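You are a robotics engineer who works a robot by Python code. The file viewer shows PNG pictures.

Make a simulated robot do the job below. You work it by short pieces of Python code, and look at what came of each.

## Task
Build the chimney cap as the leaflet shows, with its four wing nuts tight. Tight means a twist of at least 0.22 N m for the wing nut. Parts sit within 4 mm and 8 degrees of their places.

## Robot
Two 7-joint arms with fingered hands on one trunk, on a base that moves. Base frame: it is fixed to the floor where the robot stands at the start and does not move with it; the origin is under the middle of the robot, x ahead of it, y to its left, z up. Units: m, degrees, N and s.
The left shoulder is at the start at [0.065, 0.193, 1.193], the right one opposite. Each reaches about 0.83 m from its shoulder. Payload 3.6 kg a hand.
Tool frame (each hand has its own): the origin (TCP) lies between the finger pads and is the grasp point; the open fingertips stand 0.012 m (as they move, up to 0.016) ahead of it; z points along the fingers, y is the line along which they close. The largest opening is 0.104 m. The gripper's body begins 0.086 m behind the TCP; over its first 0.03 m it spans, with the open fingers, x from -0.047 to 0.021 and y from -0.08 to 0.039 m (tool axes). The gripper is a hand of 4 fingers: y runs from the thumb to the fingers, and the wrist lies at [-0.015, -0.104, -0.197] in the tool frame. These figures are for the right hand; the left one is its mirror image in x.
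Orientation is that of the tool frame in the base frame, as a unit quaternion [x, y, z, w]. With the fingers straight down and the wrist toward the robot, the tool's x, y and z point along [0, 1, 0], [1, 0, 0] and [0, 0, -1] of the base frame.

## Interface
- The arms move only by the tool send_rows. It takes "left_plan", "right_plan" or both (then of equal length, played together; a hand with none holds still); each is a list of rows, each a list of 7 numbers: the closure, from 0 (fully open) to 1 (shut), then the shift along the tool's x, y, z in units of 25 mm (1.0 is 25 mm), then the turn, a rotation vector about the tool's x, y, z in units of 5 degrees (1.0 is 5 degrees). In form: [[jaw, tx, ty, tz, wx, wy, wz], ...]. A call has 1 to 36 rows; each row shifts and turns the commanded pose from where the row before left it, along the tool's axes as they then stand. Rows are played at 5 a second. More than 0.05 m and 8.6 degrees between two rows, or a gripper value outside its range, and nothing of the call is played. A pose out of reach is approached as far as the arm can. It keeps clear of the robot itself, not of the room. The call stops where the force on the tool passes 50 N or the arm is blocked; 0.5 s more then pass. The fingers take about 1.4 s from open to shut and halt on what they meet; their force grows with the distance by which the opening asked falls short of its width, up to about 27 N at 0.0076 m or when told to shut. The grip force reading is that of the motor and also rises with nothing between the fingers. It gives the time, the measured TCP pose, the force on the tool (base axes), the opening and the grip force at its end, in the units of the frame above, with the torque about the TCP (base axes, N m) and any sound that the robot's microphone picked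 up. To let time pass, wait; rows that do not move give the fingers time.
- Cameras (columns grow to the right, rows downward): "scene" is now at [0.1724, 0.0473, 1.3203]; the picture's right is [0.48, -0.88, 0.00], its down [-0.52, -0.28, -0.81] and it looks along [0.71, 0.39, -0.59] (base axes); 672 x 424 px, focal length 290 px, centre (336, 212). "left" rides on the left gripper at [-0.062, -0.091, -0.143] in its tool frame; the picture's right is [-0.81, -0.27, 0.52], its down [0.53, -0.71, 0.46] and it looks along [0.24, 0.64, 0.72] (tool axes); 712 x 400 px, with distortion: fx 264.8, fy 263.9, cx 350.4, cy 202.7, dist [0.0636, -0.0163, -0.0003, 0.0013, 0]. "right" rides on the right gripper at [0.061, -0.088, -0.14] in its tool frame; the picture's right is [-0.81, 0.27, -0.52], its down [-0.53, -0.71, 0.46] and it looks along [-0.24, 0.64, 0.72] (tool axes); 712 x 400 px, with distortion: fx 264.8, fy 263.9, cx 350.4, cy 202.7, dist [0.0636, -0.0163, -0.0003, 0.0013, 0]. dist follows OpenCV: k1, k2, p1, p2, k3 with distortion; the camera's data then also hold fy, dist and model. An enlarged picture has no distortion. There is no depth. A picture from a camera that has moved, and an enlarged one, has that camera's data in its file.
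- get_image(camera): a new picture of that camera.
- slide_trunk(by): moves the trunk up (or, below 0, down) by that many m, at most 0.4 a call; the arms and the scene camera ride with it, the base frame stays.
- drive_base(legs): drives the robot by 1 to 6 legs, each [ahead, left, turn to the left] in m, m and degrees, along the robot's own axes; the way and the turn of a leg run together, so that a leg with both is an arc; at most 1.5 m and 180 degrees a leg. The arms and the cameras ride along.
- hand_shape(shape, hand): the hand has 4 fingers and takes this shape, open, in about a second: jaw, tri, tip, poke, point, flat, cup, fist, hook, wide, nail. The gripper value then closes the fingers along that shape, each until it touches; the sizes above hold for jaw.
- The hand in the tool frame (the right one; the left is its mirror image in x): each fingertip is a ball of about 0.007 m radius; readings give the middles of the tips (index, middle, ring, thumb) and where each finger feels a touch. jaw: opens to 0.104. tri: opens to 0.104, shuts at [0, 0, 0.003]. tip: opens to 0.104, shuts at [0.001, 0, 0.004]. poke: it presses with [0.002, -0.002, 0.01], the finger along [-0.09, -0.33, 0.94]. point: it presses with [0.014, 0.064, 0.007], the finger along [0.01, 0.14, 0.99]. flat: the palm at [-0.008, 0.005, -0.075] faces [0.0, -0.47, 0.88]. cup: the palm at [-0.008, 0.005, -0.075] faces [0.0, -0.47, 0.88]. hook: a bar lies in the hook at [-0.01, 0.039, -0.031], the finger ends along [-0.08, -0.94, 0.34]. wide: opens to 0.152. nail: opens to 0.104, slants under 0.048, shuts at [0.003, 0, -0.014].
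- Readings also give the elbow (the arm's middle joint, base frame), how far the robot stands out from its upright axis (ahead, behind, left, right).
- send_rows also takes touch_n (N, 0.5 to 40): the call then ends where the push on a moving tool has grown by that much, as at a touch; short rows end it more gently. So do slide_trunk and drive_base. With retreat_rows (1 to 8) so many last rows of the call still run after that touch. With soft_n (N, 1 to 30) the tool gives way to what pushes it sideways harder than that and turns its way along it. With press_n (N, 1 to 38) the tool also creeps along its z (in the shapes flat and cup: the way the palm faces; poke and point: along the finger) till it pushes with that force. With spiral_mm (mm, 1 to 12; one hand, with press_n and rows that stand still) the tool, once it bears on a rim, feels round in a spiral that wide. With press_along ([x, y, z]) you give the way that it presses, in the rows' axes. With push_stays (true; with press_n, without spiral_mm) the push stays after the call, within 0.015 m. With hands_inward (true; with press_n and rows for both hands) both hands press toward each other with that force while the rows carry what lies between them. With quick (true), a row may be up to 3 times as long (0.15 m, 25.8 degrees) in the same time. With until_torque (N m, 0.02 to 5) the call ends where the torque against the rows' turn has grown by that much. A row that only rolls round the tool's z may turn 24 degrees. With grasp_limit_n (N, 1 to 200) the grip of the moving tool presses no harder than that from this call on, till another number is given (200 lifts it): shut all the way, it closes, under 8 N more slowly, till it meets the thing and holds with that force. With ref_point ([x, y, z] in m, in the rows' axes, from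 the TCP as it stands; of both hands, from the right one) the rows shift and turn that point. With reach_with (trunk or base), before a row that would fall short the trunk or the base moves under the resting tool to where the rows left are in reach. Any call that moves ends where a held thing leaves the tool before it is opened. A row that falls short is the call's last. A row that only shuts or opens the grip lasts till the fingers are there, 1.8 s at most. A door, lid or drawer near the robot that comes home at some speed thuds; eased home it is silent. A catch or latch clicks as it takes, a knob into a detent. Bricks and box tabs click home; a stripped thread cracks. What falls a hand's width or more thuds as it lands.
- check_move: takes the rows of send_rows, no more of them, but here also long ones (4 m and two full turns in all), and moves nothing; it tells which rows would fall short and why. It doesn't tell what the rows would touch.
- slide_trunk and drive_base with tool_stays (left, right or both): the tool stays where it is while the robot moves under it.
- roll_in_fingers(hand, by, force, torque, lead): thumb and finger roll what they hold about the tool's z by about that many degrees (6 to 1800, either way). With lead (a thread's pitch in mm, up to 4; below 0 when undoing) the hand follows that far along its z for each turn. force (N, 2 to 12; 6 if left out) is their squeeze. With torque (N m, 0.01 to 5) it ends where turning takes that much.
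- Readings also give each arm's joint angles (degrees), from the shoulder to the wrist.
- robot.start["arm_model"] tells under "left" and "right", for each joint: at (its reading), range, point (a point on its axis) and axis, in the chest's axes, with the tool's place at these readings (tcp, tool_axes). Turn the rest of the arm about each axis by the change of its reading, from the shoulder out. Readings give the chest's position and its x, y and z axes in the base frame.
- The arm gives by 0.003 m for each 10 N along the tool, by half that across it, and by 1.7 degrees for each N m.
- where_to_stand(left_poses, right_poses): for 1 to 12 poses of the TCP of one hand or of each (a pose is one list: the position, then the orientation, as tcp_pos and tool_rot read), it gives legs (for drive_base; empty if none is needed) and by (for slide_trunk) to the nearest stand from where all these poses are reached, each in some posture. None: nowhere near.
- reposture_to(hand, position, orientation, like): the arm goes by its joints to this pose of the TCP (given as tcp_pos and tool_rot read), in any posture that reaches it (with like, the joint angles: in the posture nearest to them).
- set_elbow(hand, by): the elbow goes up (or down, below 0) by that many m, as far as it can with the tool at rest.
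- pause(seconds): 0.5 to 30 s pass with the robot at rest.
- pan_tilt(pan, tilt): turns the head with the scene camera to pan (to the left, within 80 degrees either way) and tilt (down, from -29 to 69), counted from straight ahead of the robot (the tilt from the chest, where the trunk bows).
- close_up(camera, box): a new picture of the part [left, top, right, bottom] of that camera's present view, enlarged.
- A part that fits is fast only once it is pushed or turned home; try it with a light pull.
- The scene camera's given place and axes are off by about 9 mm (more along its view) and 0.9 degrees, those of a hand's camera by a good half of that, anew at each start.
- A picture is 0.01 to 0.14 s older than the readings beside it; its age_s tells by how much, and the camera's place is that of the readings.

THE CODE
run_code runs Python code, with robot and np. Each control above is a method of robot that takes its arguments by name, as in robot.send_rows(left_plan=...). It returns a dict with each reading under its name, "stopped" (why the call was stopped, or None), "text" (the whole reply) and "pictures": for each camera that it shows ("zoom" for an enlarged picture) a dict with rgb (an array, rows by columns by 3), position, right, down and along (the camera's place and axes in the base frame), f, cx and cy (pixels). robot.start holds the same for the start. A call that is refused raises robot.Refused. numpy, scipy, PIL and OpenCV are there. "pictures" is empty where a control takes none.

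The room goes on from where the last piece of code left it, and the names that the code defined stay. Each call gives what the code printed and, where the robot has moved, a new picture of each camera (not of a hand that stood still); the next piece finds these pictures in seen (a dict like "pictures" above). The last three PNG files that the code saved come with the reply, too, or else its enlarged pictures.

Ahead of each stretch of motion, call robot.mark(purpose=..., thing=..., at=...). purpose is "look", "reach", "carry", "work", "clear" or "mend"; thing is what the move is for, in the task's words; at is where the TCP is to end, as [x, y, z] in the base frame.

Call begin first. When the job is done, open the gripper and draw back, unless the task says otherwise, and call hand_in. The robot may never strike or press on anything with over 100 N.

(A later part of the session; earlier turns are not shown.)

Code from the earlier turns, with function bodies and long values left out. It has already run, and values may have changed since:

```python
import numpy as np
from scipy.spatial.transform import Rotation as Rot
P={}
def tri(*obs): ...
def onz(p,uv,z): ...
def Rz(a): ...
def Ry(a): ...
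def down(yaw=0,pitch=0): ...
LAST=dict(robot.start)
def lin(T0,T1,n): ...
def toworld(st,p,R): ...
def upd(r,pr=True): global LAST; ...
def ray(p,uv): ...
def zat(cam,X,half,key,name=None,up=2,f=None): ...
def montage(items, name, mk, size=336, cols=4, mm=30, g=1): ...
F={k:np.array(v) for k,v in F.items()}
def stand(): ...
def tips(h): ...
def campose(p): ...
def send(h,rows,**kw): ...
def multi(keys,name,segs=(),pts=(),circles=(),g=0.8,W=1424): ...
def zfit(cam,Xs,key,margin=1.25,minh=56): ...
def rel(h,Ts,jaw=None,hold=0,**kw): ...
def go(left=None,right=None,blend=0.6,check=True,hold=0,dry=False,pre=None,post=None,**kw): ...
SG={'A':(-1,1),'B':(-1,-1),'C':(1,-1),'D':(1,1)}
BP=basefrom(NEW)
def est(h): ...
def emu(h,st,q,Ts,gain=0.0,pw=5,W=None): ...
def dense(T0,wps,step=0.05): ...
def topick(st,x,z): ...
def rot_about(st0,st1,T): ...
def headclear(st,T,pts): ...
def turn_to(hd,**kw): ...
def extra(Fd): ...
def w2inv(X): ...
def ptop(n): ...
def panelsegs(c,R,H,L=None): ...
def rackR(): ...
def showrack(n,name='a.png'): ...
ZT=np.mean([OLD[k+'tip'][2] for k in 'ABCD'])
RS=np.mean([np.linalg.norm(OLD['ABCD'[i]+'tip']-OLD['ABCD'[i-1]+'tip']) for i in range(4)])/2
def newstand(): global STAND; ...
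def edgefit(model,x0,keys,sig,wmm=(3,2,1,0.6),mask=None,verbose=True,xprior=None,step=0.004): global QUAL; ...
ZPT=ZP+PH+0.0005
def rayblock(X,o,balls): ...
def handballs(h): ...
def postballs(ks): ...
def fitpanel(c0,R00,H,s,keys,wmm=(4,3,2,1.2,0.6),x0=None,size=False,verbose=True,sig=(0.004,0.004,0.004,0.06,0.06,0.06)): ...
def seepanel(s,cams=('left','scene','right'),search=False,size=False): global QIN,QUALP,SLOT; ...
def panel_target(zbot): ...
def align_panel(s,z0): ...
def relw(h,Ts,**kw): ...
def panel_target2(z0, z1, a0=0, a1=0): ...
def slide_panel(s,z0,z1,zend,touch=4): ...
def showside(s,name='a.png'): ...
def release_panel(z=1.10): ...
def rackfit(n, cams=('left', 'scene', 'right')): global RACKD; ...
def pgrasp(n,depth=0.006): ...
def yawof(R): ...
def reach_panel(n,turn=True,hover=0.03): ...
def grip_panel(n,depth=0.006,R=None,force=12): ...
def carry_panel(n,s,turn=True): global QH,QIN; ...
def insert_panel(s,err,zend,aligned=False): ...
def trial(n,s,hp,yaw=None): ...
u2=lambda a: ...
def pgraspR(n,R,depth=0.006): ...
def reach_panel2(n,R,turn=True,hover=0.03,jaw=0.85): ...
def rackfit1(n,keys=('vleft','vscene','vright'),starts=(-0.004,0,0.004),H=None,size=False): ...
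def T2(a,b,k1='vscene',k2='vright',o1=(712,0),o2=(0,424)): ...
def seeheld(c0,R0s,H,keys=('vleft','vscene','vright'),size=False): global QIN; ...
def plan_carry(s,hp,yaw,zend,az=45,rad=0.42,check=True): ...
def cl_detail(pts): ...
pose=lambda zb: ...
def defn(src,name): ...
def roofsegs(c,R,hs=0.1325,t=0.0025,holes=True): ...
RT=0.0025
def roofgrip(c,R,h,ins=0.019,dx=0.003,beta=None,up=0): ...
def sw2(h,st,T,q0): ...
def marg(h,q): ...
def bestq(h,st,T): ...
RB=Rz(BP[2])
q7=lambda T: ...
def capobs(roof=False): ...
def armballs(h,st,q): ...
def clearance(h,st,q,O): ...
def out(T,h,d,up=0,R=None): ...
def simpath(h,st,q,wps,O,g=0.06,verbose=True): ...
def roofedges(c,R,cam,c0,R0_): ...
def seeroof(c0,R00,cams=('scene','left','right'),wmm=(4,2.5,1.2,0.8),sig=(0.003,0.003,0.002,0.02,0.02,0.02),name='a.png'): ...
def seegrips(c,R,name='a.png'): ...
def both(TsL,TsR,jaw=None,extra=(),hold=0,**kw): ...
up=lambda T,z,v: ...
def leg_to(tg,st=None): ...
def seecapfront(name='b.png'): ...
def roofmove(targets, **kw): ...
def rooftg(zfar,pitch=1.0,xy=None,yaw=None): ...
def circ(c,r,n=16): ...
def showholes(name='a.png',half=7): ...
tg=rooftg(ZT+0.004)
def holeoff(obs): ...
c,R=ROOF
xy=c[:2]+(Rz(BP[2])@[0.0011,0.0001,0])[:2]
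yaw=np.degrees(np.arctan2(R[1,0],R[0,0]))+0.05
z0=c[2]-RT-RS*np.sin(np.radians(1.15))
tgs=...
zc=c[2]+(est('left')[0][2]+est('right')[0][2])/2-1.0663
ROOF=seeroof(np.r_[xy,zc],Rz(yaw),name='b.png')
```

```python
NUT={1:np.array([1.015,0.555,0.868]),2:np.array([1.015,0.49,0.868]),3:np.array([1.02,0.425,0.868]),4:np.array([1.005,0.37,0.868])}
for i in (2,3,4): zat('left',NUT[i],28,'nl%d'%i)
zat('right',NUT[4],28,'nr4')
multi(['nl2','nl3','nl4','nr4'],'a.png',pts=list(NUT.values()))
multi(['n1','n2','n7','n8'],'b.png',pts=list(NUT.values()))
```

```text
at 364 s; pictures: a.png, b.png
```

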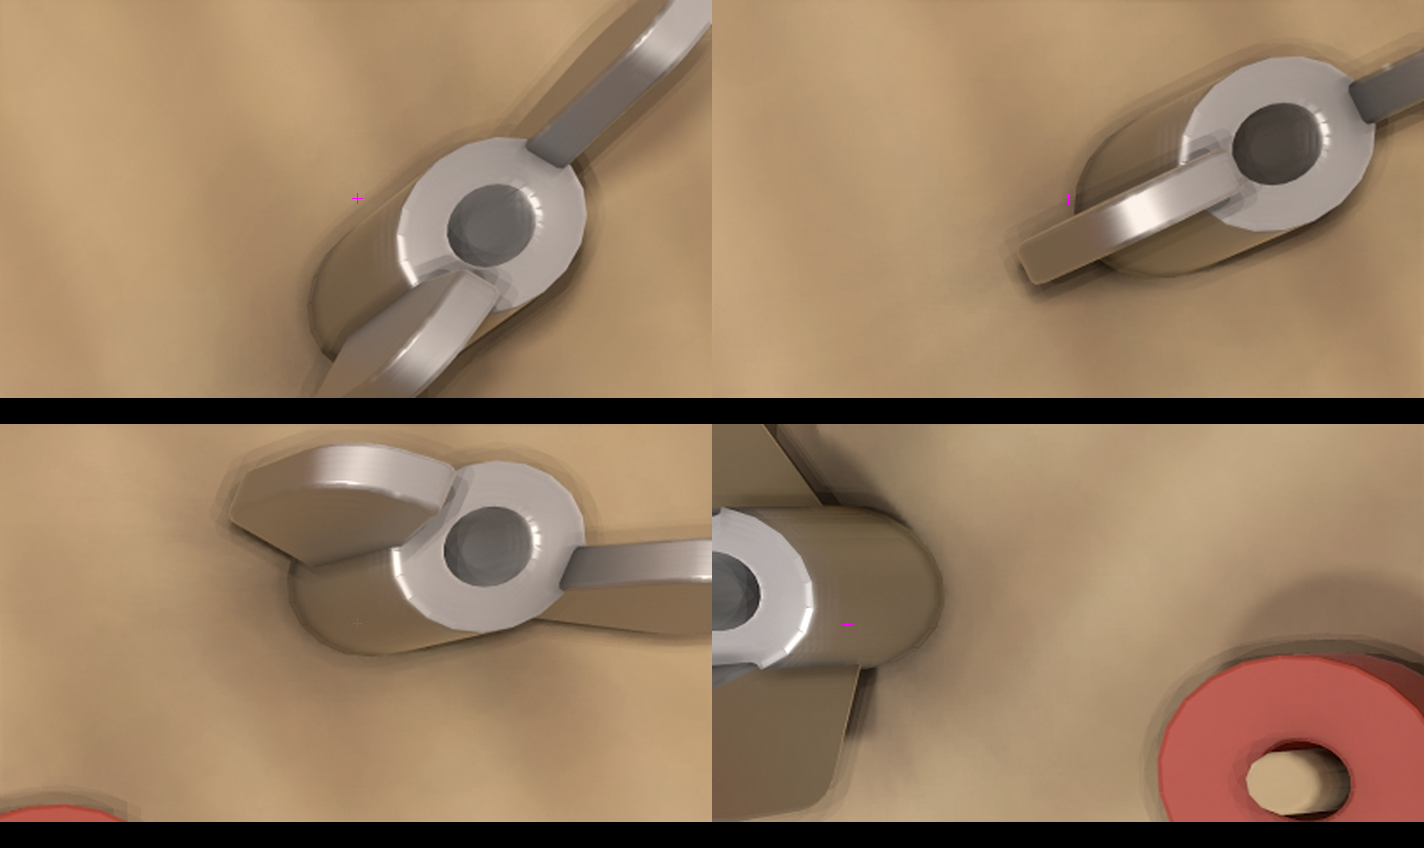

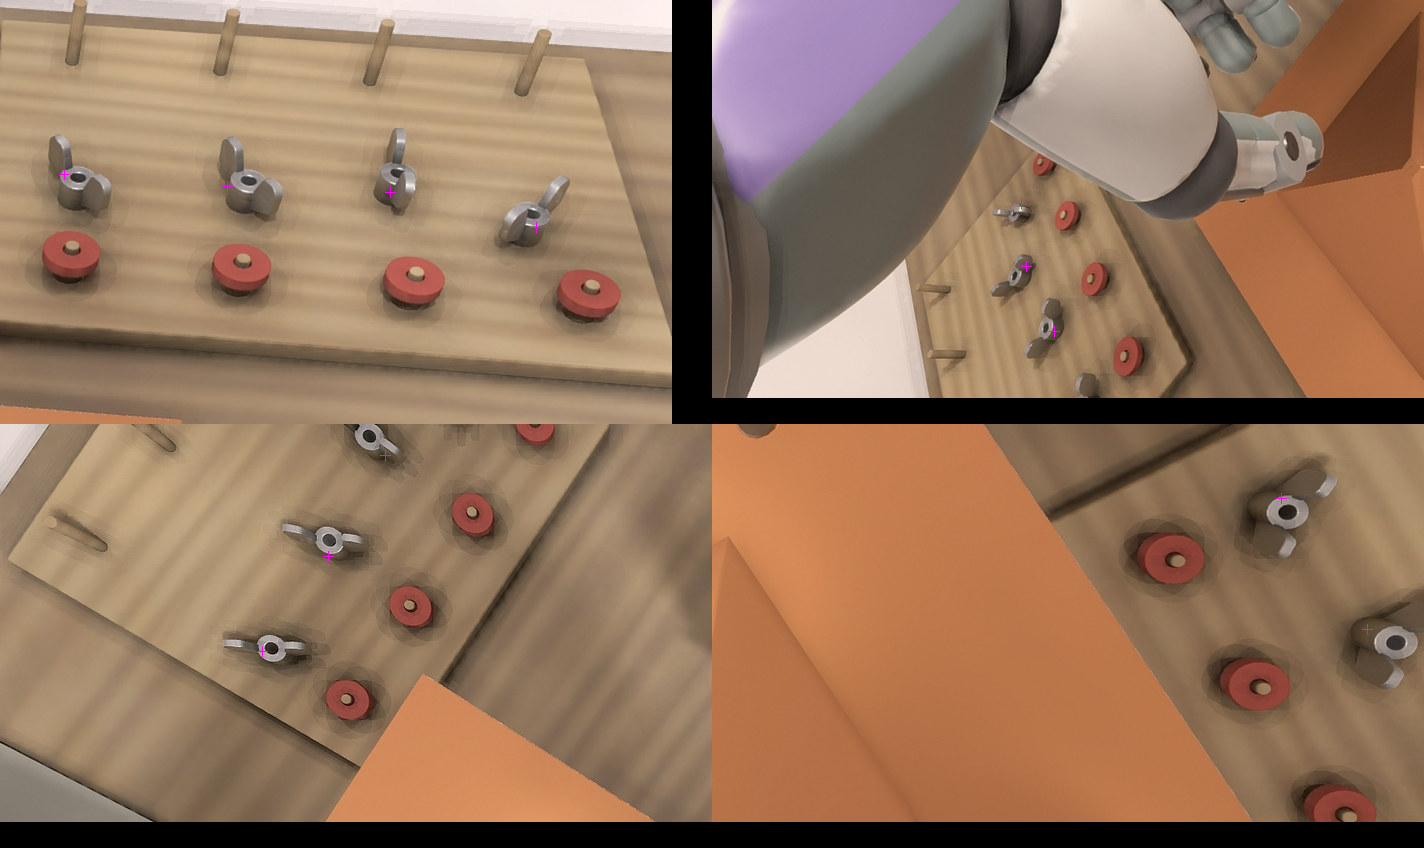

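```python
def U(k,uv,off=(0,0)): return (k,((uv[0]-off[0])*P[k]['up'],(uv[1]-off[1])*P[k]['up']))
q0,q1,q2,q3=(0,0),(712,0),(0,424),(712,424)
obsN={1:[U('n1',(78,177)),U('n7',(272,648),q2),U('n8',(1288,512),q3)],
 2:[U('n1',(248,181)),U('n7',(329,540),q2),U('n8',(1396,642),q3),U('n2',(1046,327),q1),U('nl2',(492,225))],
 3:[U('n1',(397,172)),U('n7',(369,436),q2),U('n2',(1015,275),q1),U('nl3',(1277,144),q1)],
 4:[U('n1',(533,213)),U('nl4',(489,546),q2),U('nr4',(720,591),q3)]}
for i,o in obsN.items():
    X,e=tri(*o);NUT[i]=X;print(i,X.round(4),(e*1000).round(1))
for nm,o in {'n1 far wing top':[U('n1',(58,137)),U('n7',(229,643),q2),U('n8',(1327,486),q3)],'n1 near wing top':[U('n1',(101,178)),U('n7',(295,646),q2),U('n8',(1287,547),q3)],
  'n2 far':[U('n1',(229,140)),U('n7',(289,528),q2)],'n2 near':[U('n1',(273,181)),U('n7',(354,539),q2),U('n8',(1392,680),q3)],
  'w1':[U('n1',(72,246)),U('n7',(347,699),q2),U('n8',(1178,561),q3)],'w2':[U('n1',(243,258)),U('n7',(410,605),q2),U('n8',(1263,688),q3)],'w3':[U('n1',(416,272)),U('n7',(472,512),q2),U('n8',(1349,817),q3)]}.items():
    X,e=tri(*o);print(nm,X.round(4),(e*1000).round(1))
for i in (2,3,4): zat('left',NUT[i]+[0,0,0.003],32,'nl%d'%i)
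zfit('right',[NUT[4]+[0.02,0.02,0],NUT[4]+[-0.02,-0.02,0],F['w4']-[0.015,0.015,0]],'nr4',margin=1.1)
multi(['nl2','nl3','nl4','nr4'],'a.png',pts=list(NUT.values()))
```

```text
1 [1.0126 0.55   0.8693] [0.3 0.7 0.8]
2 [1.0196 0.482  0.8696] [1.1 1.  0.4 0.2 1.8]
3 [1.0317 0.4218 0.8699] [0.5 0.9 0.4 1.8]
4 [1.0123 0.3718 0.8708] [1.2 1.5 0.5]
n1 far wing top [1.024  0.5591 0.8795] [0.4 0.1 0.5]
n1 near wing top [1.0005 0.5419 0.8784] [0.3 1.4 1.2]
n2 far [1.0323 0.4902 0.8779] [0.5 0.5]
n2 near [1.0057 0.475  0.8793] [0.5 1.3 0.9]
w1 [0.9675 0.5517 0.8717] [0.4 0.7 1. ]
w2 [0.9682 0.4867 0.8718] [0.2 0.8 0.9]
w3 [0.9689 0.4216 0.8717] [0.4 0.7 1. ]
at 364 s; pictures: a.png
```

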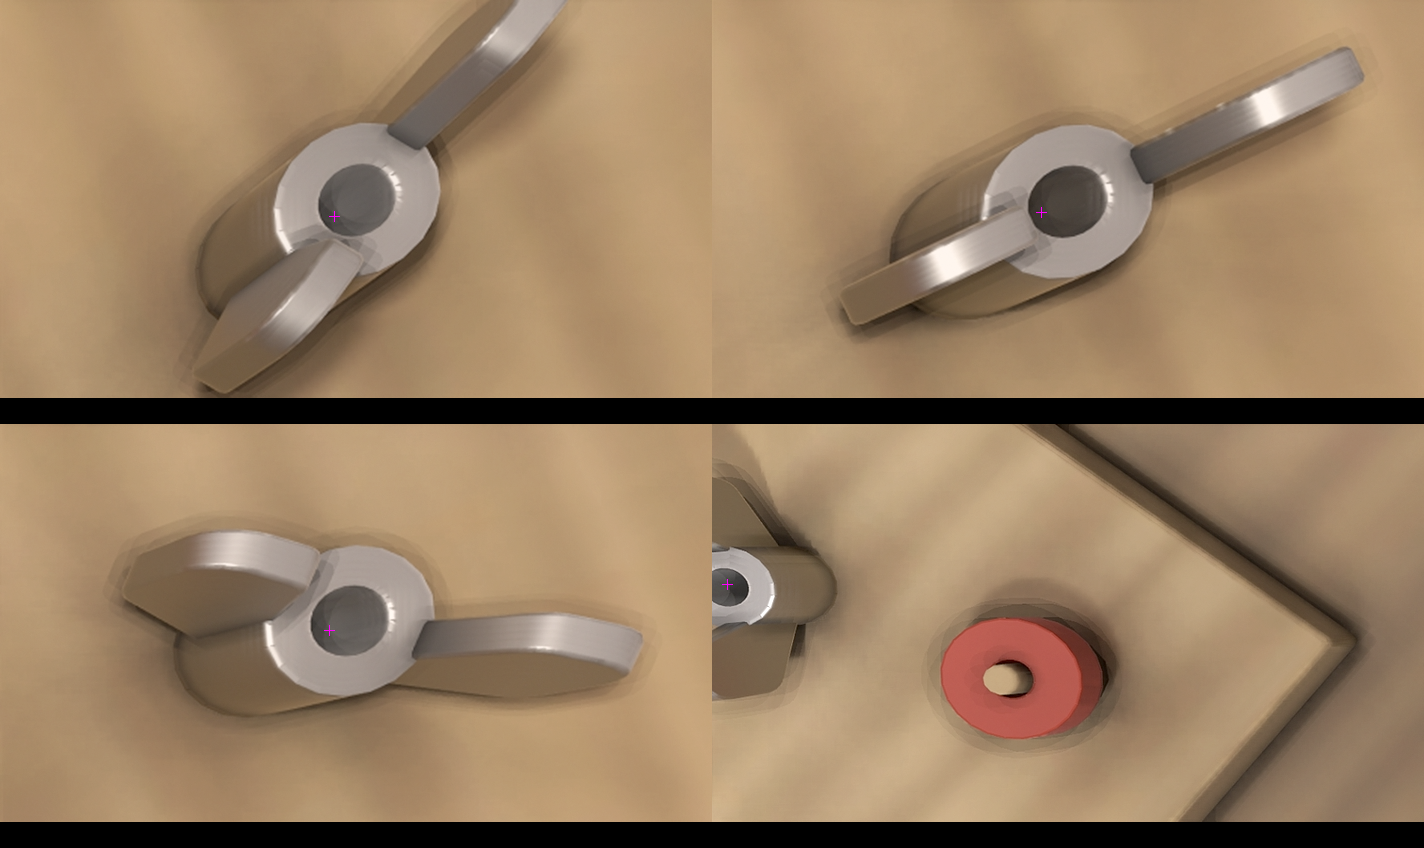

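```python
zt=0.8697
def OZ(k,uv,z,off=(0,0)): return onz(*U(k,uv,off),z)
c3=OZ('nl3',(1067,201),zt,q1);print('hub r',[round(np.linalg.norm(OZ('nl3',uv,zt,q1)-c3)*1000,2) for uv in ((1080,126),(1055,277),(984,205),(1152,200))],'bore r',[round(np.linalg.norm(OZ('nl3',uv,zt,q1)-c3)*1000,2) for uv in ((1029,203),(1105,199),(1070,166))])
rt=[OZ('nl3',uv,zt,q1) for uv in ((1131,152),(1143,183))];print('thick',np.linalg.norm(rt[0]-rt[1]),'root r',np.linalg.norm(np.mean(rt,0)-c3));d=np.mean(rt,0)-c3;print('yaw3',np.degrees(np.arctan2(d[1],d[0])))
c4=OZ('nl4',(350,620),zt,q2);rt=[OZ('nl4',uv,zt,q2) for uv in ((424,621),(413,656))];d=np.mean(rt,0)-c4;y4=np.degrees(np.arctan2(d[1],d[0]));print('yaw4',y4)
c2=OZ('nl2',(357,200),zt);rt2=[OZ('nl2',uv,zt) for uv in ((388,131),(418,149))];d=np.mean(rt2,0)-c2;print('yaw2',np.degrees(np.arctan2(d[1],d[0])))
# hub base height from its lower rim
for z in (0.858,0.859,0.860,0.861): print(z,np.linalg.norm((OZ('nl4',(175,655),z,q2)-c4)[:2]))
def wingpts(yw):
    Rw=Rz(yw);o=[]
    for uv in ((413,656),(520,640),(560,640),(600,656),(628,672),(530,699),(395,686),(310,588),(255,566),(215,562),(170,578),(124,596),(190,638),(280,620)):
        o_,d_=ray(*U('nl4',uv,q2));o_=Rw.T@(o_-c4);d_=Rw.T@d_;t=(-0.0015*np.sign(-o_[1])-o_[1])/d_[1];X=o_+t*d_;o.append((round(X[0]*1000,1),round(X[2]*1000,1)))
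    return o
for yw in (y4-2,y4,y4+2): print(round(yw,1),wingpts(yw))
w4=OZ('nr4',(1010,678),0.8685,q3);print(w4,[round(np.linalg.norm(OZ('nr4',uv,0.8685,q3)-w4)*1000,2) for uv in ((941,675),(1081,682),(1008,617),(1016,739),(1012,659),(1033,680))])
for z in (0.862,0.863,0.864,0.865): print(z,np.linalg.norm((OZ('nr4',(1103,679),z,q3)-w4)[:2]))
```

```text
hub r [np.float64(7.03), np.float64(7.16), np.float64(7.08), np.float64(7.23)] bore r [np.float64(3.24), np.float64(3.23), np.float64(3.29)]
thick 0.0032222552388171425 root r 0.006379593036239363
yaw3 0.6126929873577408
yaw4 -43.67064324758993
yaw2 29.941778650809834
0.858 0.006533184270555552
0.859 0.00727110301080082
0.86 0.008010420905761624
0.861 0.008750783336044413
-45.7 [(np.float64(6.5), np.float64(0.1)), (np.float64(8.1), np.float64(9.4)), (np.float64(9.6), np.float64(11.7)), (np.float64(13.8), np.float64(11.0)), (np.float64(17.6), np.float64(9.6)), (np.float64(18.7), np.float64(-1.3)), (np.float64(11.0), np.float64(-7.1)), (np.float64(-9.1), np.float64(7.1)), (np.float64(-15.0), np.float64(8.1)), (np.float64(-17.4), np.float64(6.5)), (np.float64(-16.9), np.float64(0.7)), (np.float64(-16.2), np.float64(-5.8)), (np.float64(-6.1), np.float64(-10.3)), (np.float64(-5.2), np.float64(-0.9))]
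-43.7 [(np.float64(6.8), np.float64(-0.5)), (np.float64(8.5), np.float64(8.8)), (np.float64(10.1), np.float64(10.9)), (np.float64(14.6), np.float64(9.9)), (np.float64(18.6), np.float64(8.2)), (np.float64(19.7), np.float64(-2.9)), (np.float64(11.6), np.float64(-8.0)), (np.float64(-9.6), np.float64(7.9)), (np.float64(-15.8), np.float64(9.3)), (np.float64(-18.3), np.float64(7.9)), (np.float64(-17.8), np.float64(2.1)), (np.float64(-17.0), np.float64(-4.4)), (np.float64(-6.5), np.float64(-9.8)), (np.float64(-5.5), np.float64(-0.5))]
-41.7 [(np.float64(7.2), np.float64(-1.1)), (np.float64(8.9), np.float64(8.1)), (np.float64(10.7), np.float64(10.1)), (np.float64(15.4), np.float64(8.6)), (np.float64(19.7), np.float64(6.6)), (np.float64(20.9), np.float64(-4.6)), (np.float64(12.3), np.float64(-9.1)), (np.float64(-10.2), np.float64(8.7)), (np.float64(-16.7), np.float64(10.7)), (np.float64(-19.3), np.float64(9.5)), (np.float64(-18.8), np.float64(3.7)), (np.float64(-18.0), np.float64(-2.9)), (np.float64(-6.9), np.float64(-9.2)), (np.float64(-5.9), np.float64(0.0))]
[0.9715 0.3588 0.8685] [np.float64(10.7), np.float64(11.14), np.float64(11.1), np.float64(11.16), np.float64(3.51), np.float64(3.59)]
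0.862 0.009786621615831157
0.863 0.010530897360479578
0.864 0.011276875704002272
0.865 0.012024239765204973
at 364 s; pictures: none, as the robot has not moved
```

```python
NYAW={1:36.0,2:30.0,3:0.6,4:-43.7}
for i in NUT: NUT[i][2]=0.8697
ZR=ZPT+RT
OR=capobs(roof=True)
QL0=np.radians([122,48,-92,100,85,-60,25])
def postures(h,st,T,O,q0):
    o=sw2(h,st,T,q0)
    if not o: return None
    ok=[(marg(h,q),clearance(h,st,q,O)[0],q) for q in o[::2]];g=[x for x in ok if x[1]>0.025] or ok
    b=max(g,key=lambda x:min(x[0],25)+x[1]*20);return round(b[0]),round(b[1],3),np.degrees(b[2]).round().astype(int).tolist()
for st in [(0.30,0.586,-56),(0.325,0.57,-56)]:
    print(st)
    for i in (1,4):
        for yw in (-30,-60): print(' w',i,yw,postures('left',st,(np.r_[F['w%d'%i][:2],0.871],down(yw)),OR,QL0))
    for i,yw in ((1,-54),(2,-60),(3,-89),(3,-75),(4,-134),(4,-115)): print(' n',i,yw,postures('left',st,(np.r_[NUT[i][:2],0.871],down(yw)),OR,QL0))
def yawrange(st,k,z=1.065,q0=None):
    X=np.r_[F[k+'tip'][:2],z];res=[]
    for yw in range(90,-271,-30):
        q=QL0.copy();q[6]=np.clip(np.radians(yw+110),-2.9,2.9);o=sw2('left',st,(X,down(yw)),q);res.append(round(max(marg('left',q) for q in o)) if o else -1)
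    return res
print(list(range(90,-271,-30)))
for st in [(0.325,0.57,-56),(0.325,0.57,-25)]:
    for k in 'ABCD': print(st,k,yawrange(st,k))
```

```text
(0.3, 0.586, -56)
 w 1 -30 (38, np.float64(0.092), [85, 100, -87, 106, 52, -35, 58])
 w 1 -60 (29, np.float64(0.15), [123, 101, -118, 95, 97, -32, -16])
 w 4 -30 (53, np.float64(0.003), [95, 69, -85, 91, 48, -54, 64])
 w 4 -60 (61, np.float64(0.022), [86, 71, -73, 83, 75, -41, 12])
 n 1 -54 (53, np.float64(0.154), [93, 94, -92, 84, 105, -29, -16])
 n 2 -60 (66, np.float64(0.116), [48, 81, -34, 78, 94, -40, -17])
 n 3 -89 (44, np.float64(0.145), [89, 65, -72, 47, 120, -58, -66])
 n 3 -75 (55, np.float64(0.119), [84, 70, -67, 60, 109, -48, -43])
 n 4 -134 None
 n 4 -115 None
(0.325, 0.57, -56)
 w 1 -30 (32, np.float64(0.092), [85, 104, -90, 112, 47, -34, 63])
 w 1 -60 (29, np.float64(0.15), [123, 106, -118, 101, 92, -33, -13])
 w 4 -30 (45, np.float64(0.003), [94, 73, -86, 99, 45, -56, 69])
 w 4 -60 (52, np.float64(0.022), [92, 76, -84, 92, 71, -38, 20])
 n 1 -54 (29, np.float64(0.154), [123, 100, -118, 92, 95, -32, -11])
 n 2 -60 (58, np.float64(0.116), [43, 89, -39, 86, 99, -31, -13])
 n 3 -89 (46, np.float64(0.145), [82, 72, -66, 61, 118, -54, -60])
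 n 3 -75 (57, np.float64(0.119), [76, 76, -62, 71, 107, -44, -37])
 n 4 -134 None
 n 4 -115 (28, np.float64(0.131), [102, 57, -94, 38, 136, -71, -90])
[90, 60, 30, 0, -30, -60, -90, -120, -150, -180, -210, -240, -270]
(0.325, 0.57, -56) A [-1, -1, -1, 4, -1, -1, -1, -1, 10, 21, 26, 21, 18]
(0.325, 0.57, -56) B [-1, 8, 17, 19, 25, 27, 29, 38, 46, 30, 16, 6, 1]
(0.325, 0.57, -56) C [-1, 9, 17, 24, 32, 40, 48, 46, 31, 9, -1, -1, -1]
(0.325, 0.57, -56) D [-1, -1, 9, 8, 3, 6, 16, 28, 33, 22, 14, 9, 4]
(0.325, 0.57, -25) A [-1, 2, 12, 18, 13, 8, 12, 22, 35, 31, 20, 14, 10]
(0.325, 0.57, -25) B [-1, -1, -1, -1, 7, 16, 21, 19, 9, -1, -1, -1, -1]
(0.325, 0.57, -25) C [-1, -1, -1, 10, 22, 28, 28, 11, -1, -1, -1, -1, -1]
(0.325, 0.57, -25) D [8, 17, 20, 25, 26, 28, 38, 45, 30, 16, 6, 1, -1]
at 364 s; pictures: none, as the robot has not moved
```

```python
st=stand();TL,TR=est('left'),est('right')
Rpark=Rz(56.6)@Rot.from_quat([0.837,0.41,0.336,-0.133]).as_matrix()
PR=toworld(st,np.array([0.42,-0.24,1.125]),Rpark);PLf=toworld(st,np.array([0.45,0.36,1.10]),down(0))
wl=[(*out(TL,'left',0.034,-0.001,RB),0.3),(*out(TL,'left',0.06,0.04,RB),0.6),(PLf[0],PLf[1],0.9,0.66)]
wr=[(*out(TR,'right',0.034,-0.001,RB),0.3),(*out(TR,'right',0.06,0.05,RB),0.6),(PR[0],PR[1],1.0)]
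simpath('left',st,np.radians(LAST['left_joint angles']),[w[:2] for w in wl],OR);simpath('right',st,np.radians(LAST['right_joint angles']),[w[:2] for w in wr],OR)
robot.mark(purpose='clear',thing='roof',at=PLf[0].tolist())
r=go(left=wl,right=wr,pre=[0.76],blend=0.45)
if r and not r['stopped']:
    ROOF=seeroof(*ROOF,name='b.png')
```

```text
left margin 20 err 0.0 clear 0.047 (11, [0.67, 0.41, 1.03]) at 0 of 12 end [136.  88. -90. 120.  81. -76.  33.] elbow [0.3  0.68 1.21]
right margin 5 err 0.1 clear 0.047 (11, [0.71, 0.15, 1.03]) at 0 of 13 end [ 115.   91.  -77.  115.  -51.   54. -167.] elbow [ 0.43 -0.32  1.2 ]
left: p [0.6612 0.5893 1.102 ] w 0.036 grip 0.1 F [-0.6, -0.5, -0.4] tq [-0.02, 0.01, -0.03] q [134.8, 87.9, -90.4, 120.7, 79.8, -75.8, 33.6] | err mm [-2.1 -0.3  2. ] deg [0.77 0.54 0.05]
right: p [ 0.7203 -0.0067  1.1262] w 0.0243 grip 0.0 F [-0.6, -0.3, 0.1] tq [-0.01, -0.01, 0.02] q [110.1, 91.1, -74.4, 116.0, -51.7, 53.1, -167.7] | err mm [0.1 1.8 1.2] deg [-0.3  -0.47  0.03]
t 369.6 stopped: None ["left joints allow a turn about the tool's z of: [190.0, -150.0]", "right joints allow a turn about the tool's z of: [190.0, 0.0]"]
fit: [('vscene', 216, 0.23), ('vleft', 60, 0.29), ('vright', 215, 0.19)] qual 268
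roof [0.7041 0.2819 1.0351] [-0.38 -0.01  8.5 ] view shifts [ 0.2  0.   0.2  0.3 -2.9 -1.1 -3.1  2.9  0.2]
at 370 s; pictures: scene, right, left, b.png
```

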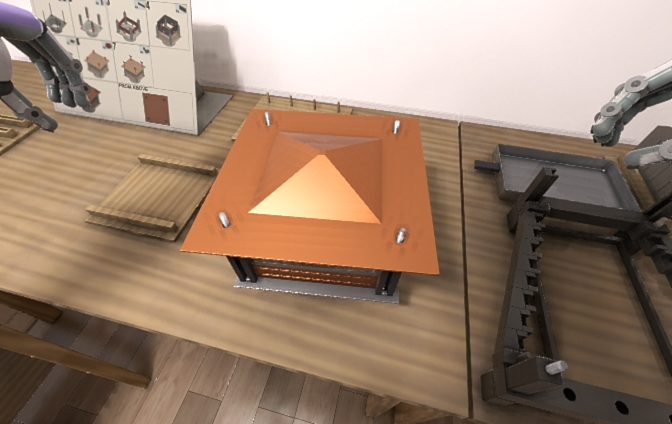

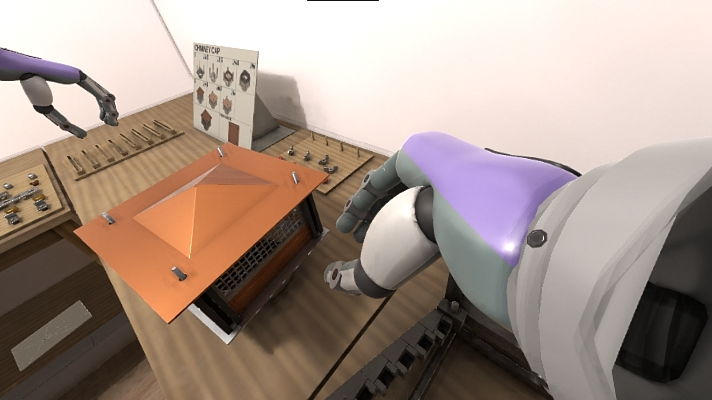

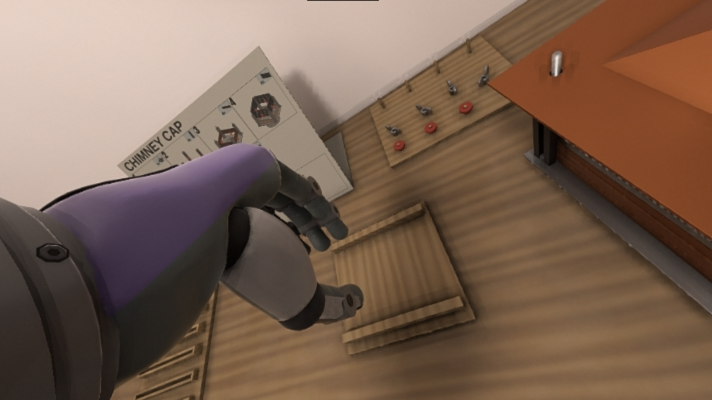

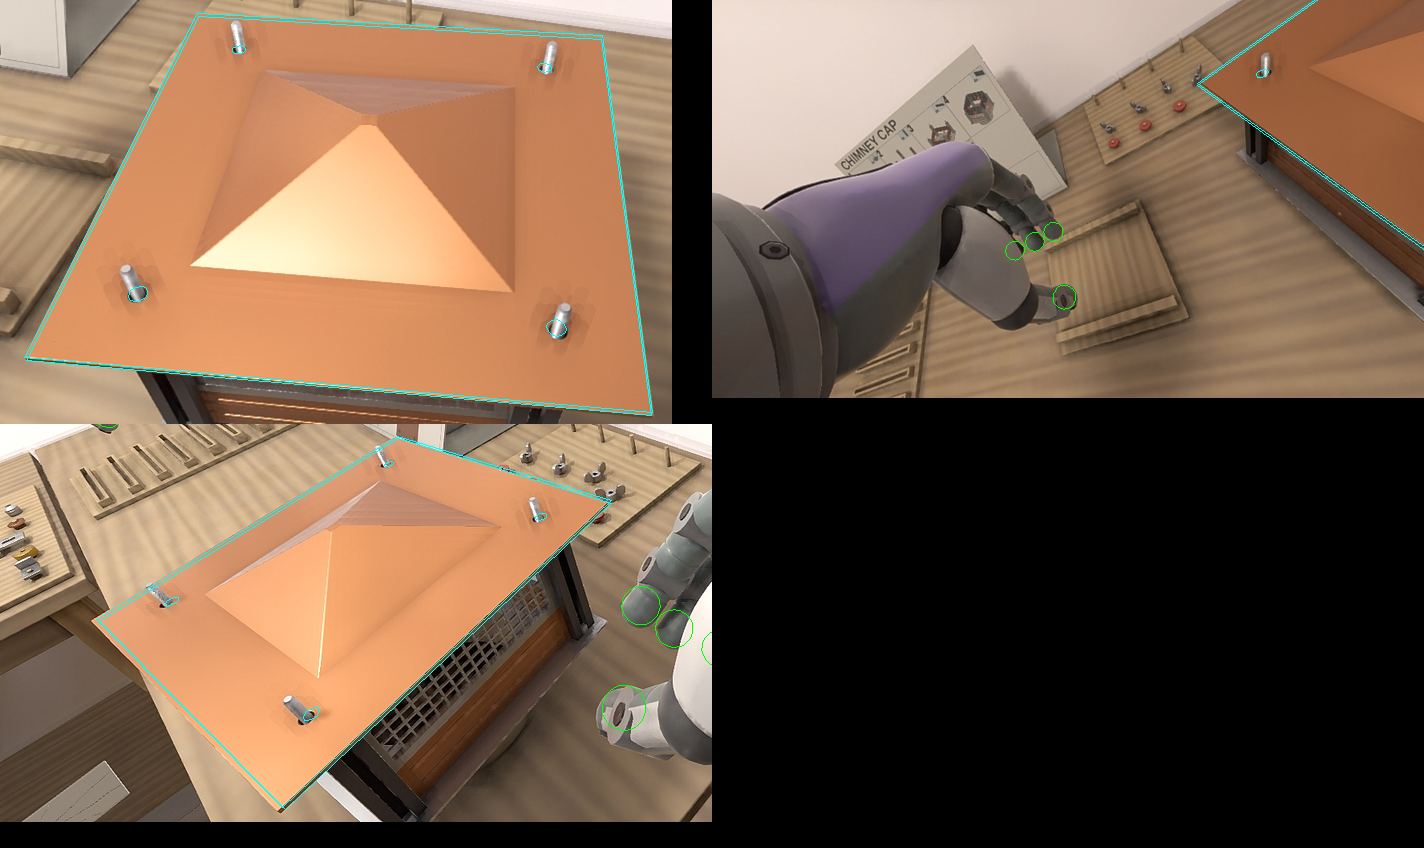

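```python
robot.mark(purpose='reach',thing='washer',at=[*F['w4'][:2].tolist(),0.871])
SW=(0.32,0.575,-53.0)
lg=leg_to(SW);print(lg)
r=upd(robot.drive_base(legs=[lg]),False);newstand();print(stand(),r['stopped'],r['clock'])
r=upd(robot.pan_tilt(pan=30,tilt=38),False)
ROOF=seeroof(*ROOF,cams=('scene','right'),name='b.png')
montage([(k+'tip',c) for c in ('scene','right') for k in 'ABCD'],'a.png','mb',mm=30,size=250)
```

```text
[-0.11371778035309867, 0.4145597181581662, -61.300000000000004]
(0.3211, 0.5819, -52.6) None 374.0
fit: [('vscene', 216, 0.22), ('vright', 220, 0.1)] qual 279
roof [0.7043 0.2825 1.035 ] [0.06 0.36 8.46] view shifts [-1.  -2.4  0.8  1.2  1.  -0.9]
at 375 s; pictures: scene, right, left, b.png, a.png
```

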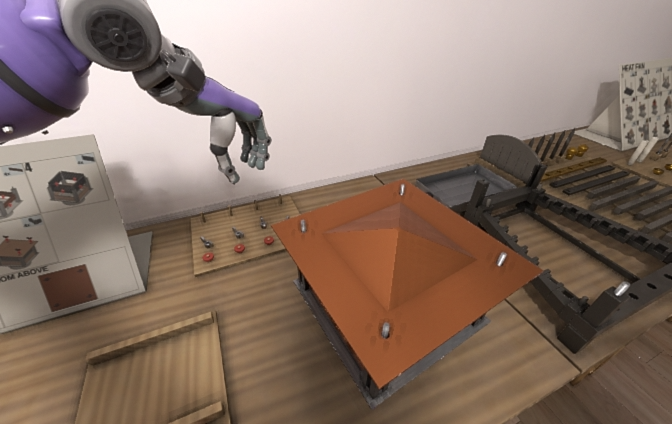

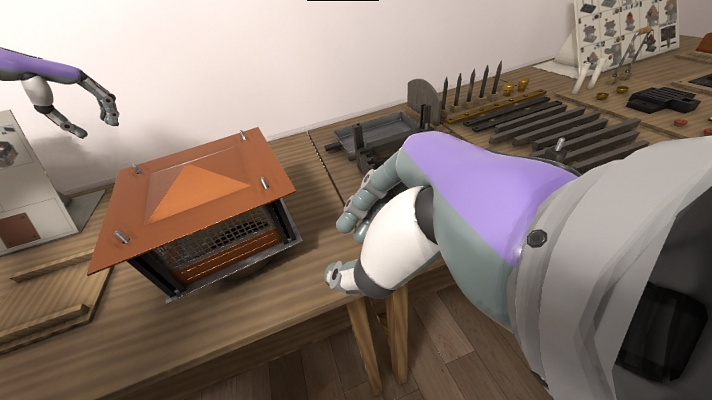

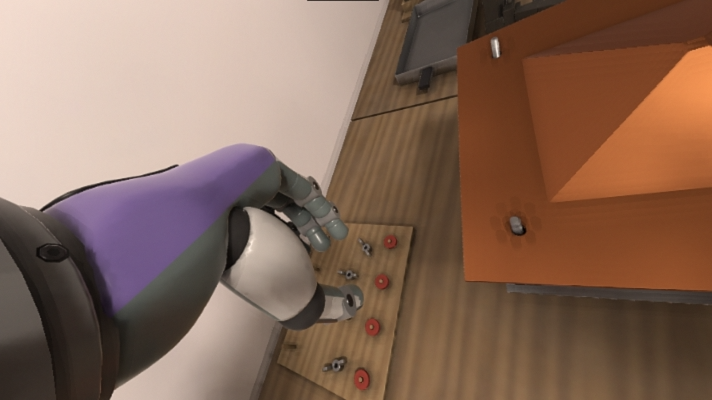

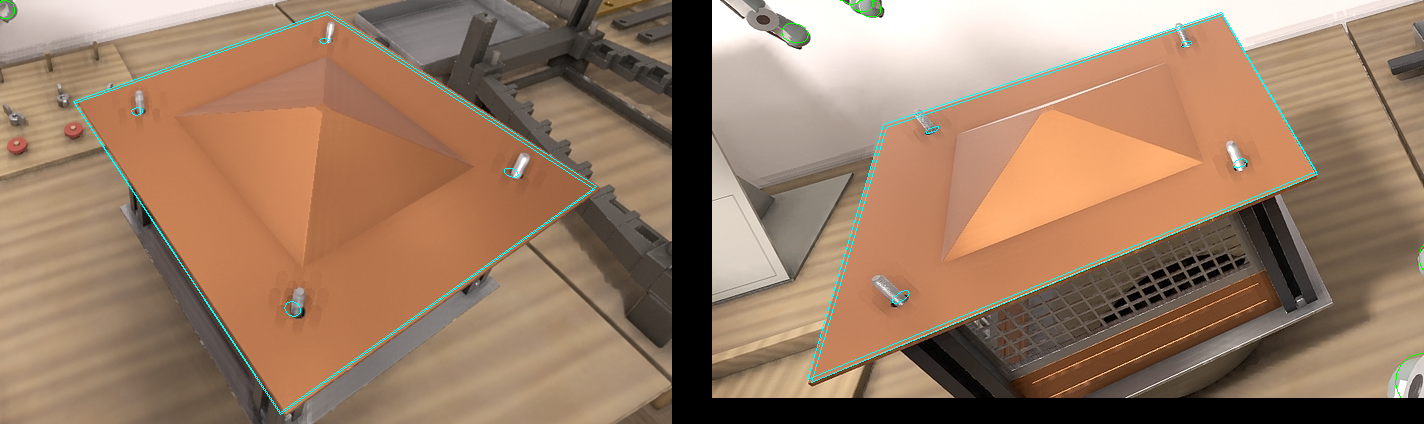

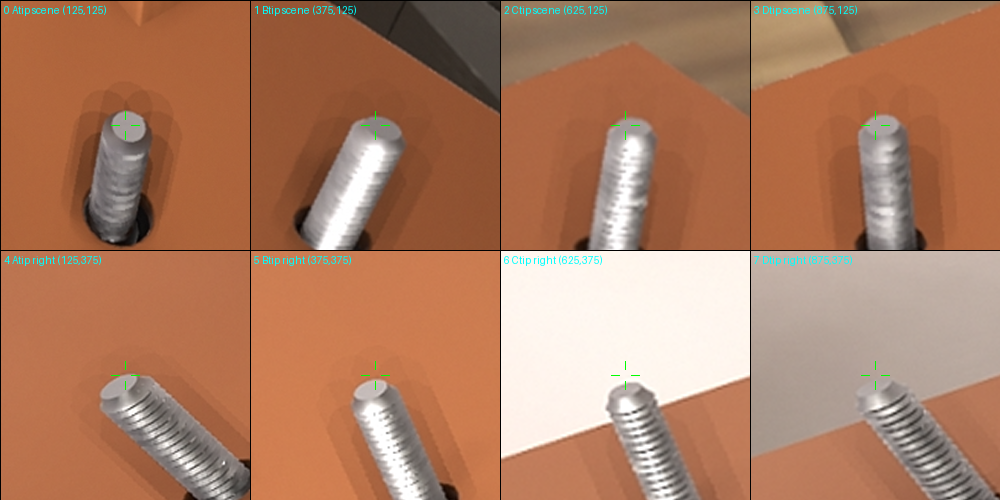

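```python
WING=[(6.5,-9.5),(17.5,-4),(18.7,7),(16,9.7),(12,10.3),(9.5,8.5),(6.3,0)]
NR,NH,NB,WT=0.0071,0.011,0.00325,0.0032
WR,WH,WB=0.011,0.005,0.0035
WASH={i:np.r_[F['w%d'%i][:2],0.8685] for i in (1,2,3,4)}
ONTRAY={'w':[1,2,3,4],'n':[1,2,3,4]}
def trayobs(skip=None):
    o=[]
    for i in ONTRAY['n']:
        if skip==('n',i): continue
        c=NUT[i];u=Rz(NYAW[i])[:,0];o+=[np.r_[c-[0,0,z],NR] for z in (0.004,0.008)]
        o+=[np.r_[c+s*u*r/1000+[0,0,z/1000],0.002] for s in (-1,1) for r,z in ((17,-3),(17.5,2),(17.5,7),(12,9),(12,3),(12,-4))]
    for i in (1,2,3,4):
        if skip==('w',i): continue
        if i in ONTRAY['w']: o.append(np.r_[WASH[i]-[0,0,0.009],WR+0.001])
        o.append(np.r_[WASH[i]+[0,0,0.001],0.003]);o.append(np.r_[WASH[i]-[0,0,0.011],0.008])
    return np.array(o)
def fingerballs(T,half,closed):
    B=[]
    for x,z,yc in ((-0.006,0.0035,closed[0]),(0.011,0.004,closed[1]),(0.028,0.0,closed[2])):
        for y in np.linspace(half,yc,4): B+=[[x,y,z,0.007],[x,y+0.0146,z-0.01,0.009]]
    B+=[[0,-half,0.003,0.007],[0,-half-0.014,-0.014,0.01]];B=np.array(B);return np.c_[T[0]+B[:,:3]@T[1].T,B[:,3]]
def mind(B,O): return (np.linalg.norm(B[:,None,:3]-O[None,:,:3],axis=2)-B[:,3:4]-O[None,:,3]).min()
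OL=np.array([[0.93+0.16*t,y,0.85+0.26*t,0.003] for t in np.linspace(0,1,11) for y in (0.68,0.72,0.76,0.8,0.86)])
ORL=np.vstack([OR,OL])
def wgrasp(i,yw): R=down(yw);return np.r_[(WASH[i]-R@[0.002,0.001,0])[:2],0.8708],R
st=stand()
for i in (1,2,3,4):
    print('w',i,[(yw,round(mind(fingerballs(wgrasp(i,yw),0.024,(0.016,0.016,0.008)),trayobs(('w',i)))*1000)) for yw in range(-140,41,15)])
for i,yws in ((1,(-125,-115,-35,-20)),(2,(-125,-110,-50)),(3,(-110,-90,-70)),(4,(-100,-85))):
    for yw in yws: print(i,yw,postures('left',st,wgrasp(i,yw),ORL,QL0))
```

```text
w 1 [(-140, 11), (-125, 7), (-110, 1), (-95, -2), (-80, -6), (-65, -7), (-50, -6), (-35, -10), (-20, -5), (-5, -9), (10, -3), (25, 2), (40, 10)]
w 2 [(-140, 11), (-125, 8), (-110, 6), (-95, 3), (-80, -2), (-65, -6), (-50, -8), (-35, -10), (-20, -3), (-5, -8), (10, 0), (25, 5), (40, 10)]
w 3 [(-140, 11), (-125, 8), (-110, 6), (-95, -1), (-80, -4), (-65, 0), (-50, -1), (-35, -7), (-20, -3), (-5, -1), (10, -3), (25, 2), (40, 11)]
w 4 [(-140, -4), (-125, 3), (-110, 12), (-95, 14), (-80, 10), (-65, 6), (-50, 3), (-35, -2), (-20, -3), (-5, -9), (10, -4), (25, -8), (40, -6)]
1 -125 (28, np.float64(0.001), [99, 80, -95, 64, 136, -73, -102])
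1 -115 (27, np.float64(-0.001), [101, 84, -97, 70, 137, -65, -93])
1 -35 (35, np.float64(0.077), [109, 98, -108, 109, 52, -38, 50])
1 -20 (31, np.float64(0.073), [118, 96, -116, 112, 42, -50, 71])
2 -125 (26, np.float64(0.041), [107, 71, -103, 61, 138, -70, -98])
2 -110 (26, np.float64(0.048), [112, 77, -110, 71, 138, -57, -84])
2 -50 (41, np.float64(0.069), [59, 89, -55, 103, 65, -34, 29])
3 -110 (28, np.float64(0.075), [110, 68, -106, 66, 136, -55, -79])
3 -90 (27, np.float64(0.086), [120, 73, -120, 80, 129, -37, -54])
3 -70 (54, np.float64(0.056), [57, 74, -39, 90, 81, -46, -9])
4 -100 (56, np.float64(0.083), [84, 60, -62, 66, 106, -59, -55])
4 -85 (64, np.float64(0.055), [79, 63, -58, 76, 94, -51, -31])
at 375 s; pictures: none, as the robot has not moved
```

```python
for yw in (30,40,50): print(1,yw,postures('left',st,wgrasp(1,yw),ORL,np.radians([118,96,-116,112,42,-70,130])))
def cyledges(c,R,r,h,cam,c0,R0_,n=20,top=True,bottom=True,sides=True,r2=None):
    # c: centre of the top face; R[:,2] up
    v=R0_.T@(cam-c0);az=np.arctan2(v[1],v[0]);E=[];r2=r if r2 is None else r2
    f=lambda a,z,rr:c+R@np.array([rr*np.cos(a),rr*np.sin(a),z]);k=1/np.cos(np.pi/n)**0.5
    an=az+np.linspace(-np.pi,np.pi,n+1)
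    for a,b in zip(an[:-1],an[1:]):
        near=np.cos((a+b)/2-az)>0.05
        if top==True or (top=='far' and not near): E.append((f(a,0,r*k),f(b,0,r*k),c,0))
        if bottom and near: E.append((f(a,-h,r2*k),f(b,-h,r2*k),c-R[:,2]*h,0))
    if sides and h>0.003:
        d=np.arccos(np.clip(r/np.hypot(v[0],v[1]),0,1))
        for s in (-1,1): E.append((f(az+s*d,0,r),f(az+s*d,-h,r2),c,0))
    return E
def washeredges(c,R,cam,c0,R0_): return cyledges(c,R,WR,WH,cam,c0,R0_)
def esegs(E): return [(e[0],e[1]) for e in E]
def seewasher_tray(i,name='a.png'):
    c0=WASH[i];zat('left',c0,42,'vleft');balls=handballs('left');I3=np.eye(3)
    model=lambda x,cam,xs:washeredges(c0+x[:3],I3,cam,c0,I3)
    best=None
    for dx,dy in ((0,0),(.003,0),(-.003,0),(0,.003),(0,-.003)):
        x=edgefit(model,np.array([dx,dy,0]),['vleft'],np.array([0.004,0.004,0.0007]),(3,2,1,0.6),lambda X,p,o:rayblock(X,o,balls),False,xprior=np.zeros(3),step=0.0015)
        if best is None or QUAL>best[0]: best=(QUAL,x)
    x=best[1];print('washer',i,'off mm',(x*1000).round(1),'q',round(best[0]))
    zat('scene',est('left')[0]-[0,0,0.01],22,'vscene')
    multi(['vleft','vscene'],name,esegs(model(x,campose(P['vleft'])[0],x)),circles=[(q,0.007) for q in tips('left')]);return c0+x
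WYAW={4:-95,3:-120,2:-122,1:40}
def reach_washer(i,via=None):
    G=wgrasp(i,WYAW[i]);robot.mark(purpose='reach',thing='washer',at=G[0].tolist())
    w=(via or [])+[(G[0]+[0,0,0.16],G[1],0.85,0.66),(G[0]+[0,0,0.06],G[1],0.7),(G[0]+[0,0,0.022],G[1],0.4)]
    q=np.radians(LAST['left_joint angles']);o=emu('left',stand(),q,dense(est('left'),[x[:2] for x in w]+[G]),0.06)
    cl=min(clearance('left',stand(),x[0],ORL)[0] for x in o);print('emu margin',round(min(marg('left',x[0]) for x in o)),'clear',round(cl,3))
    if cl<0.015: return None
    r=go(left=w)
    if r and not r['stopped']: return seewasher_tray(i)
cw=reach_washer(4)
```

```text
1 30 (30, np.float64(0.05), [110, 81, -106, 108, 48, -85, 119])
1 40 (26, np.float64(0.043), [118, 77, -115, 104, 53, -89, 128])
1 50 (24, np.float64(0.043), [121, 73, -119, 100, 60, -91, 136])
emu margin 32 clear 0.072
left: p [0.9656 0.3577 0.8936] w 0.036 grip 0.1 F [-1.0, 0.3, 0.6] tq [0.02, 0.02, -0.02] q [103.9, 64.7, -92.2, 71.6, 117.0, -47.9, -48.9] | err mm [-1.2 -0.9  0.8] deg [-0.01 -0.23  0.07]
t 378.5 stopped: None ["left joints allow a turn about the tool's z of: [40.0, -20.0]"]
washer 4 off mm [ 1.7 -2.9 -0.2] q 33
at 378 s; pictures: scene, left, a.png
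```

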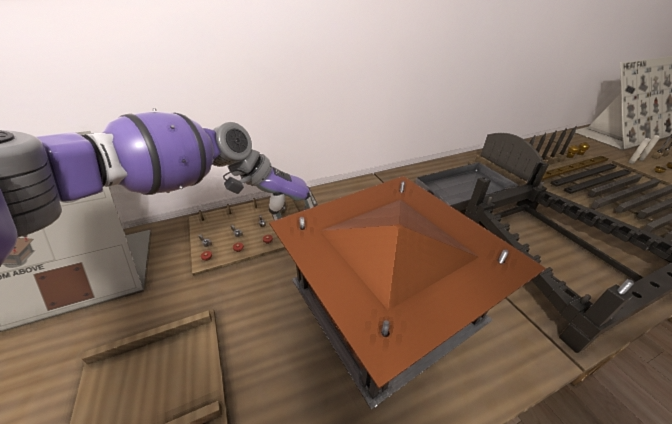

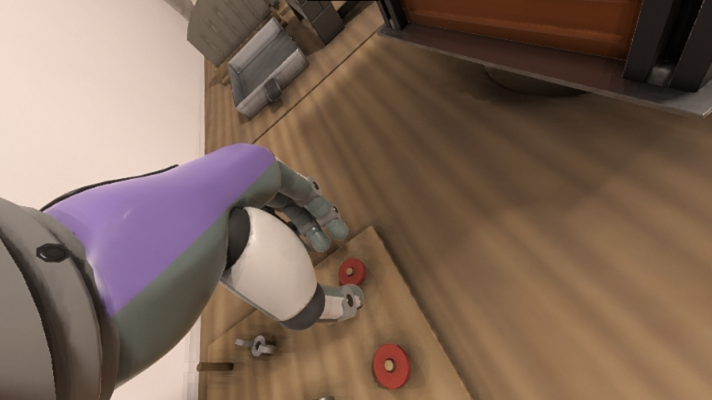

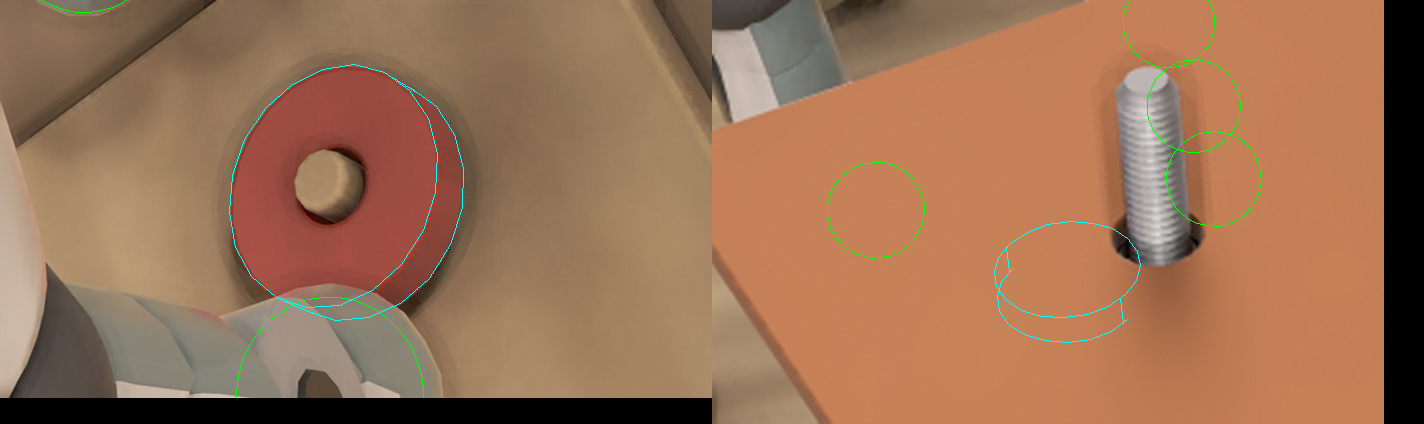

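```python
def grip_washer(i,cw,zend=0.8685,force=7):
    R=down(WYAW[i]);g=np.r_[(cw-R@[0.002,0.001,0])[:2],zend];T=est('left')
    Ts=[(np.r_[g[:2],z],R) for z in (T[0][2]-0.004,0.8845,0.880,0.876,0.873,0.8705,zend)]
    r=rel('left',Ts,touch_n=2)
    r=send('left',[[1.0,0,0,0,0,0,0]],grasp_limit_n=force)
    return r
r=grip_washer(4,cw)
zat('left',est('left')[0],50,'k1');multi(['k1'],'a.png',circles=[(q,0.007) for q in tips('left')]);print(LAST['left_fingertips'])
```

```text
left: p [0.9699 0.3567 0.8705] w 0.0362 grip 0.1 F [0.3, -0.9, 1.3] tq [-0.06, -0.02, 0.0] q [102.6, 62.7, -94.4, 68.2, 120.4, -45.7, -52.8] | err mm [1.4 1.1 2. ] deg [-0.01 -0.23  0.07]
t 380.6 stopped: stopped in row 7 (left hand): the force on the tool changed by as much as was asked; the commanded pose now lies on the row's line, as far along as the tool got ['left_touch: [[-0.0103, 0.0257, 0.0117], -, -, -]', "left joints allow a turn about the tool's z of: [40.0, -20.0]", "stopped in row 7 (left hand): the force on the tool changed by as much as was asked; the commanded pose now lies on the row's line, as far along as the tool got"]
left: p [0.97   0.3566 0.8706] w 0.0154 grip 5.3 F [-0.5, -0.5, -0.3] tq [0.02, 0.0, 0.02] q [102.6, 62.7, -94.4, 68.2, 120.4, -45.7, -52.8] | err mm [1.5 1.  2.1] deg [-0.01 -0.23  0.07]
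t 382.1 stopped: None ['left_mean force: [0.13, -0.23, 1.07]', 'left_touch: [[-0.0062, 0.0103, 0.006], [0.008, 0.0063, 0.0043], -, [-0.0023, -0.0123, 0.0033]]', 'right_mean force: [0.11, -0.06, 0.15]', "left joints allow a turn about the tool's z of: [40.0, -20.0]"]
[[-0.0061, 0.014, 0.0042], [0.0114, 0.0111, 0.004], [0.0279, 0.0074, -0.0004], [0.0006, -0.0179, 0.0027]]
at 382 s; pictures: scene, left, a.png
```

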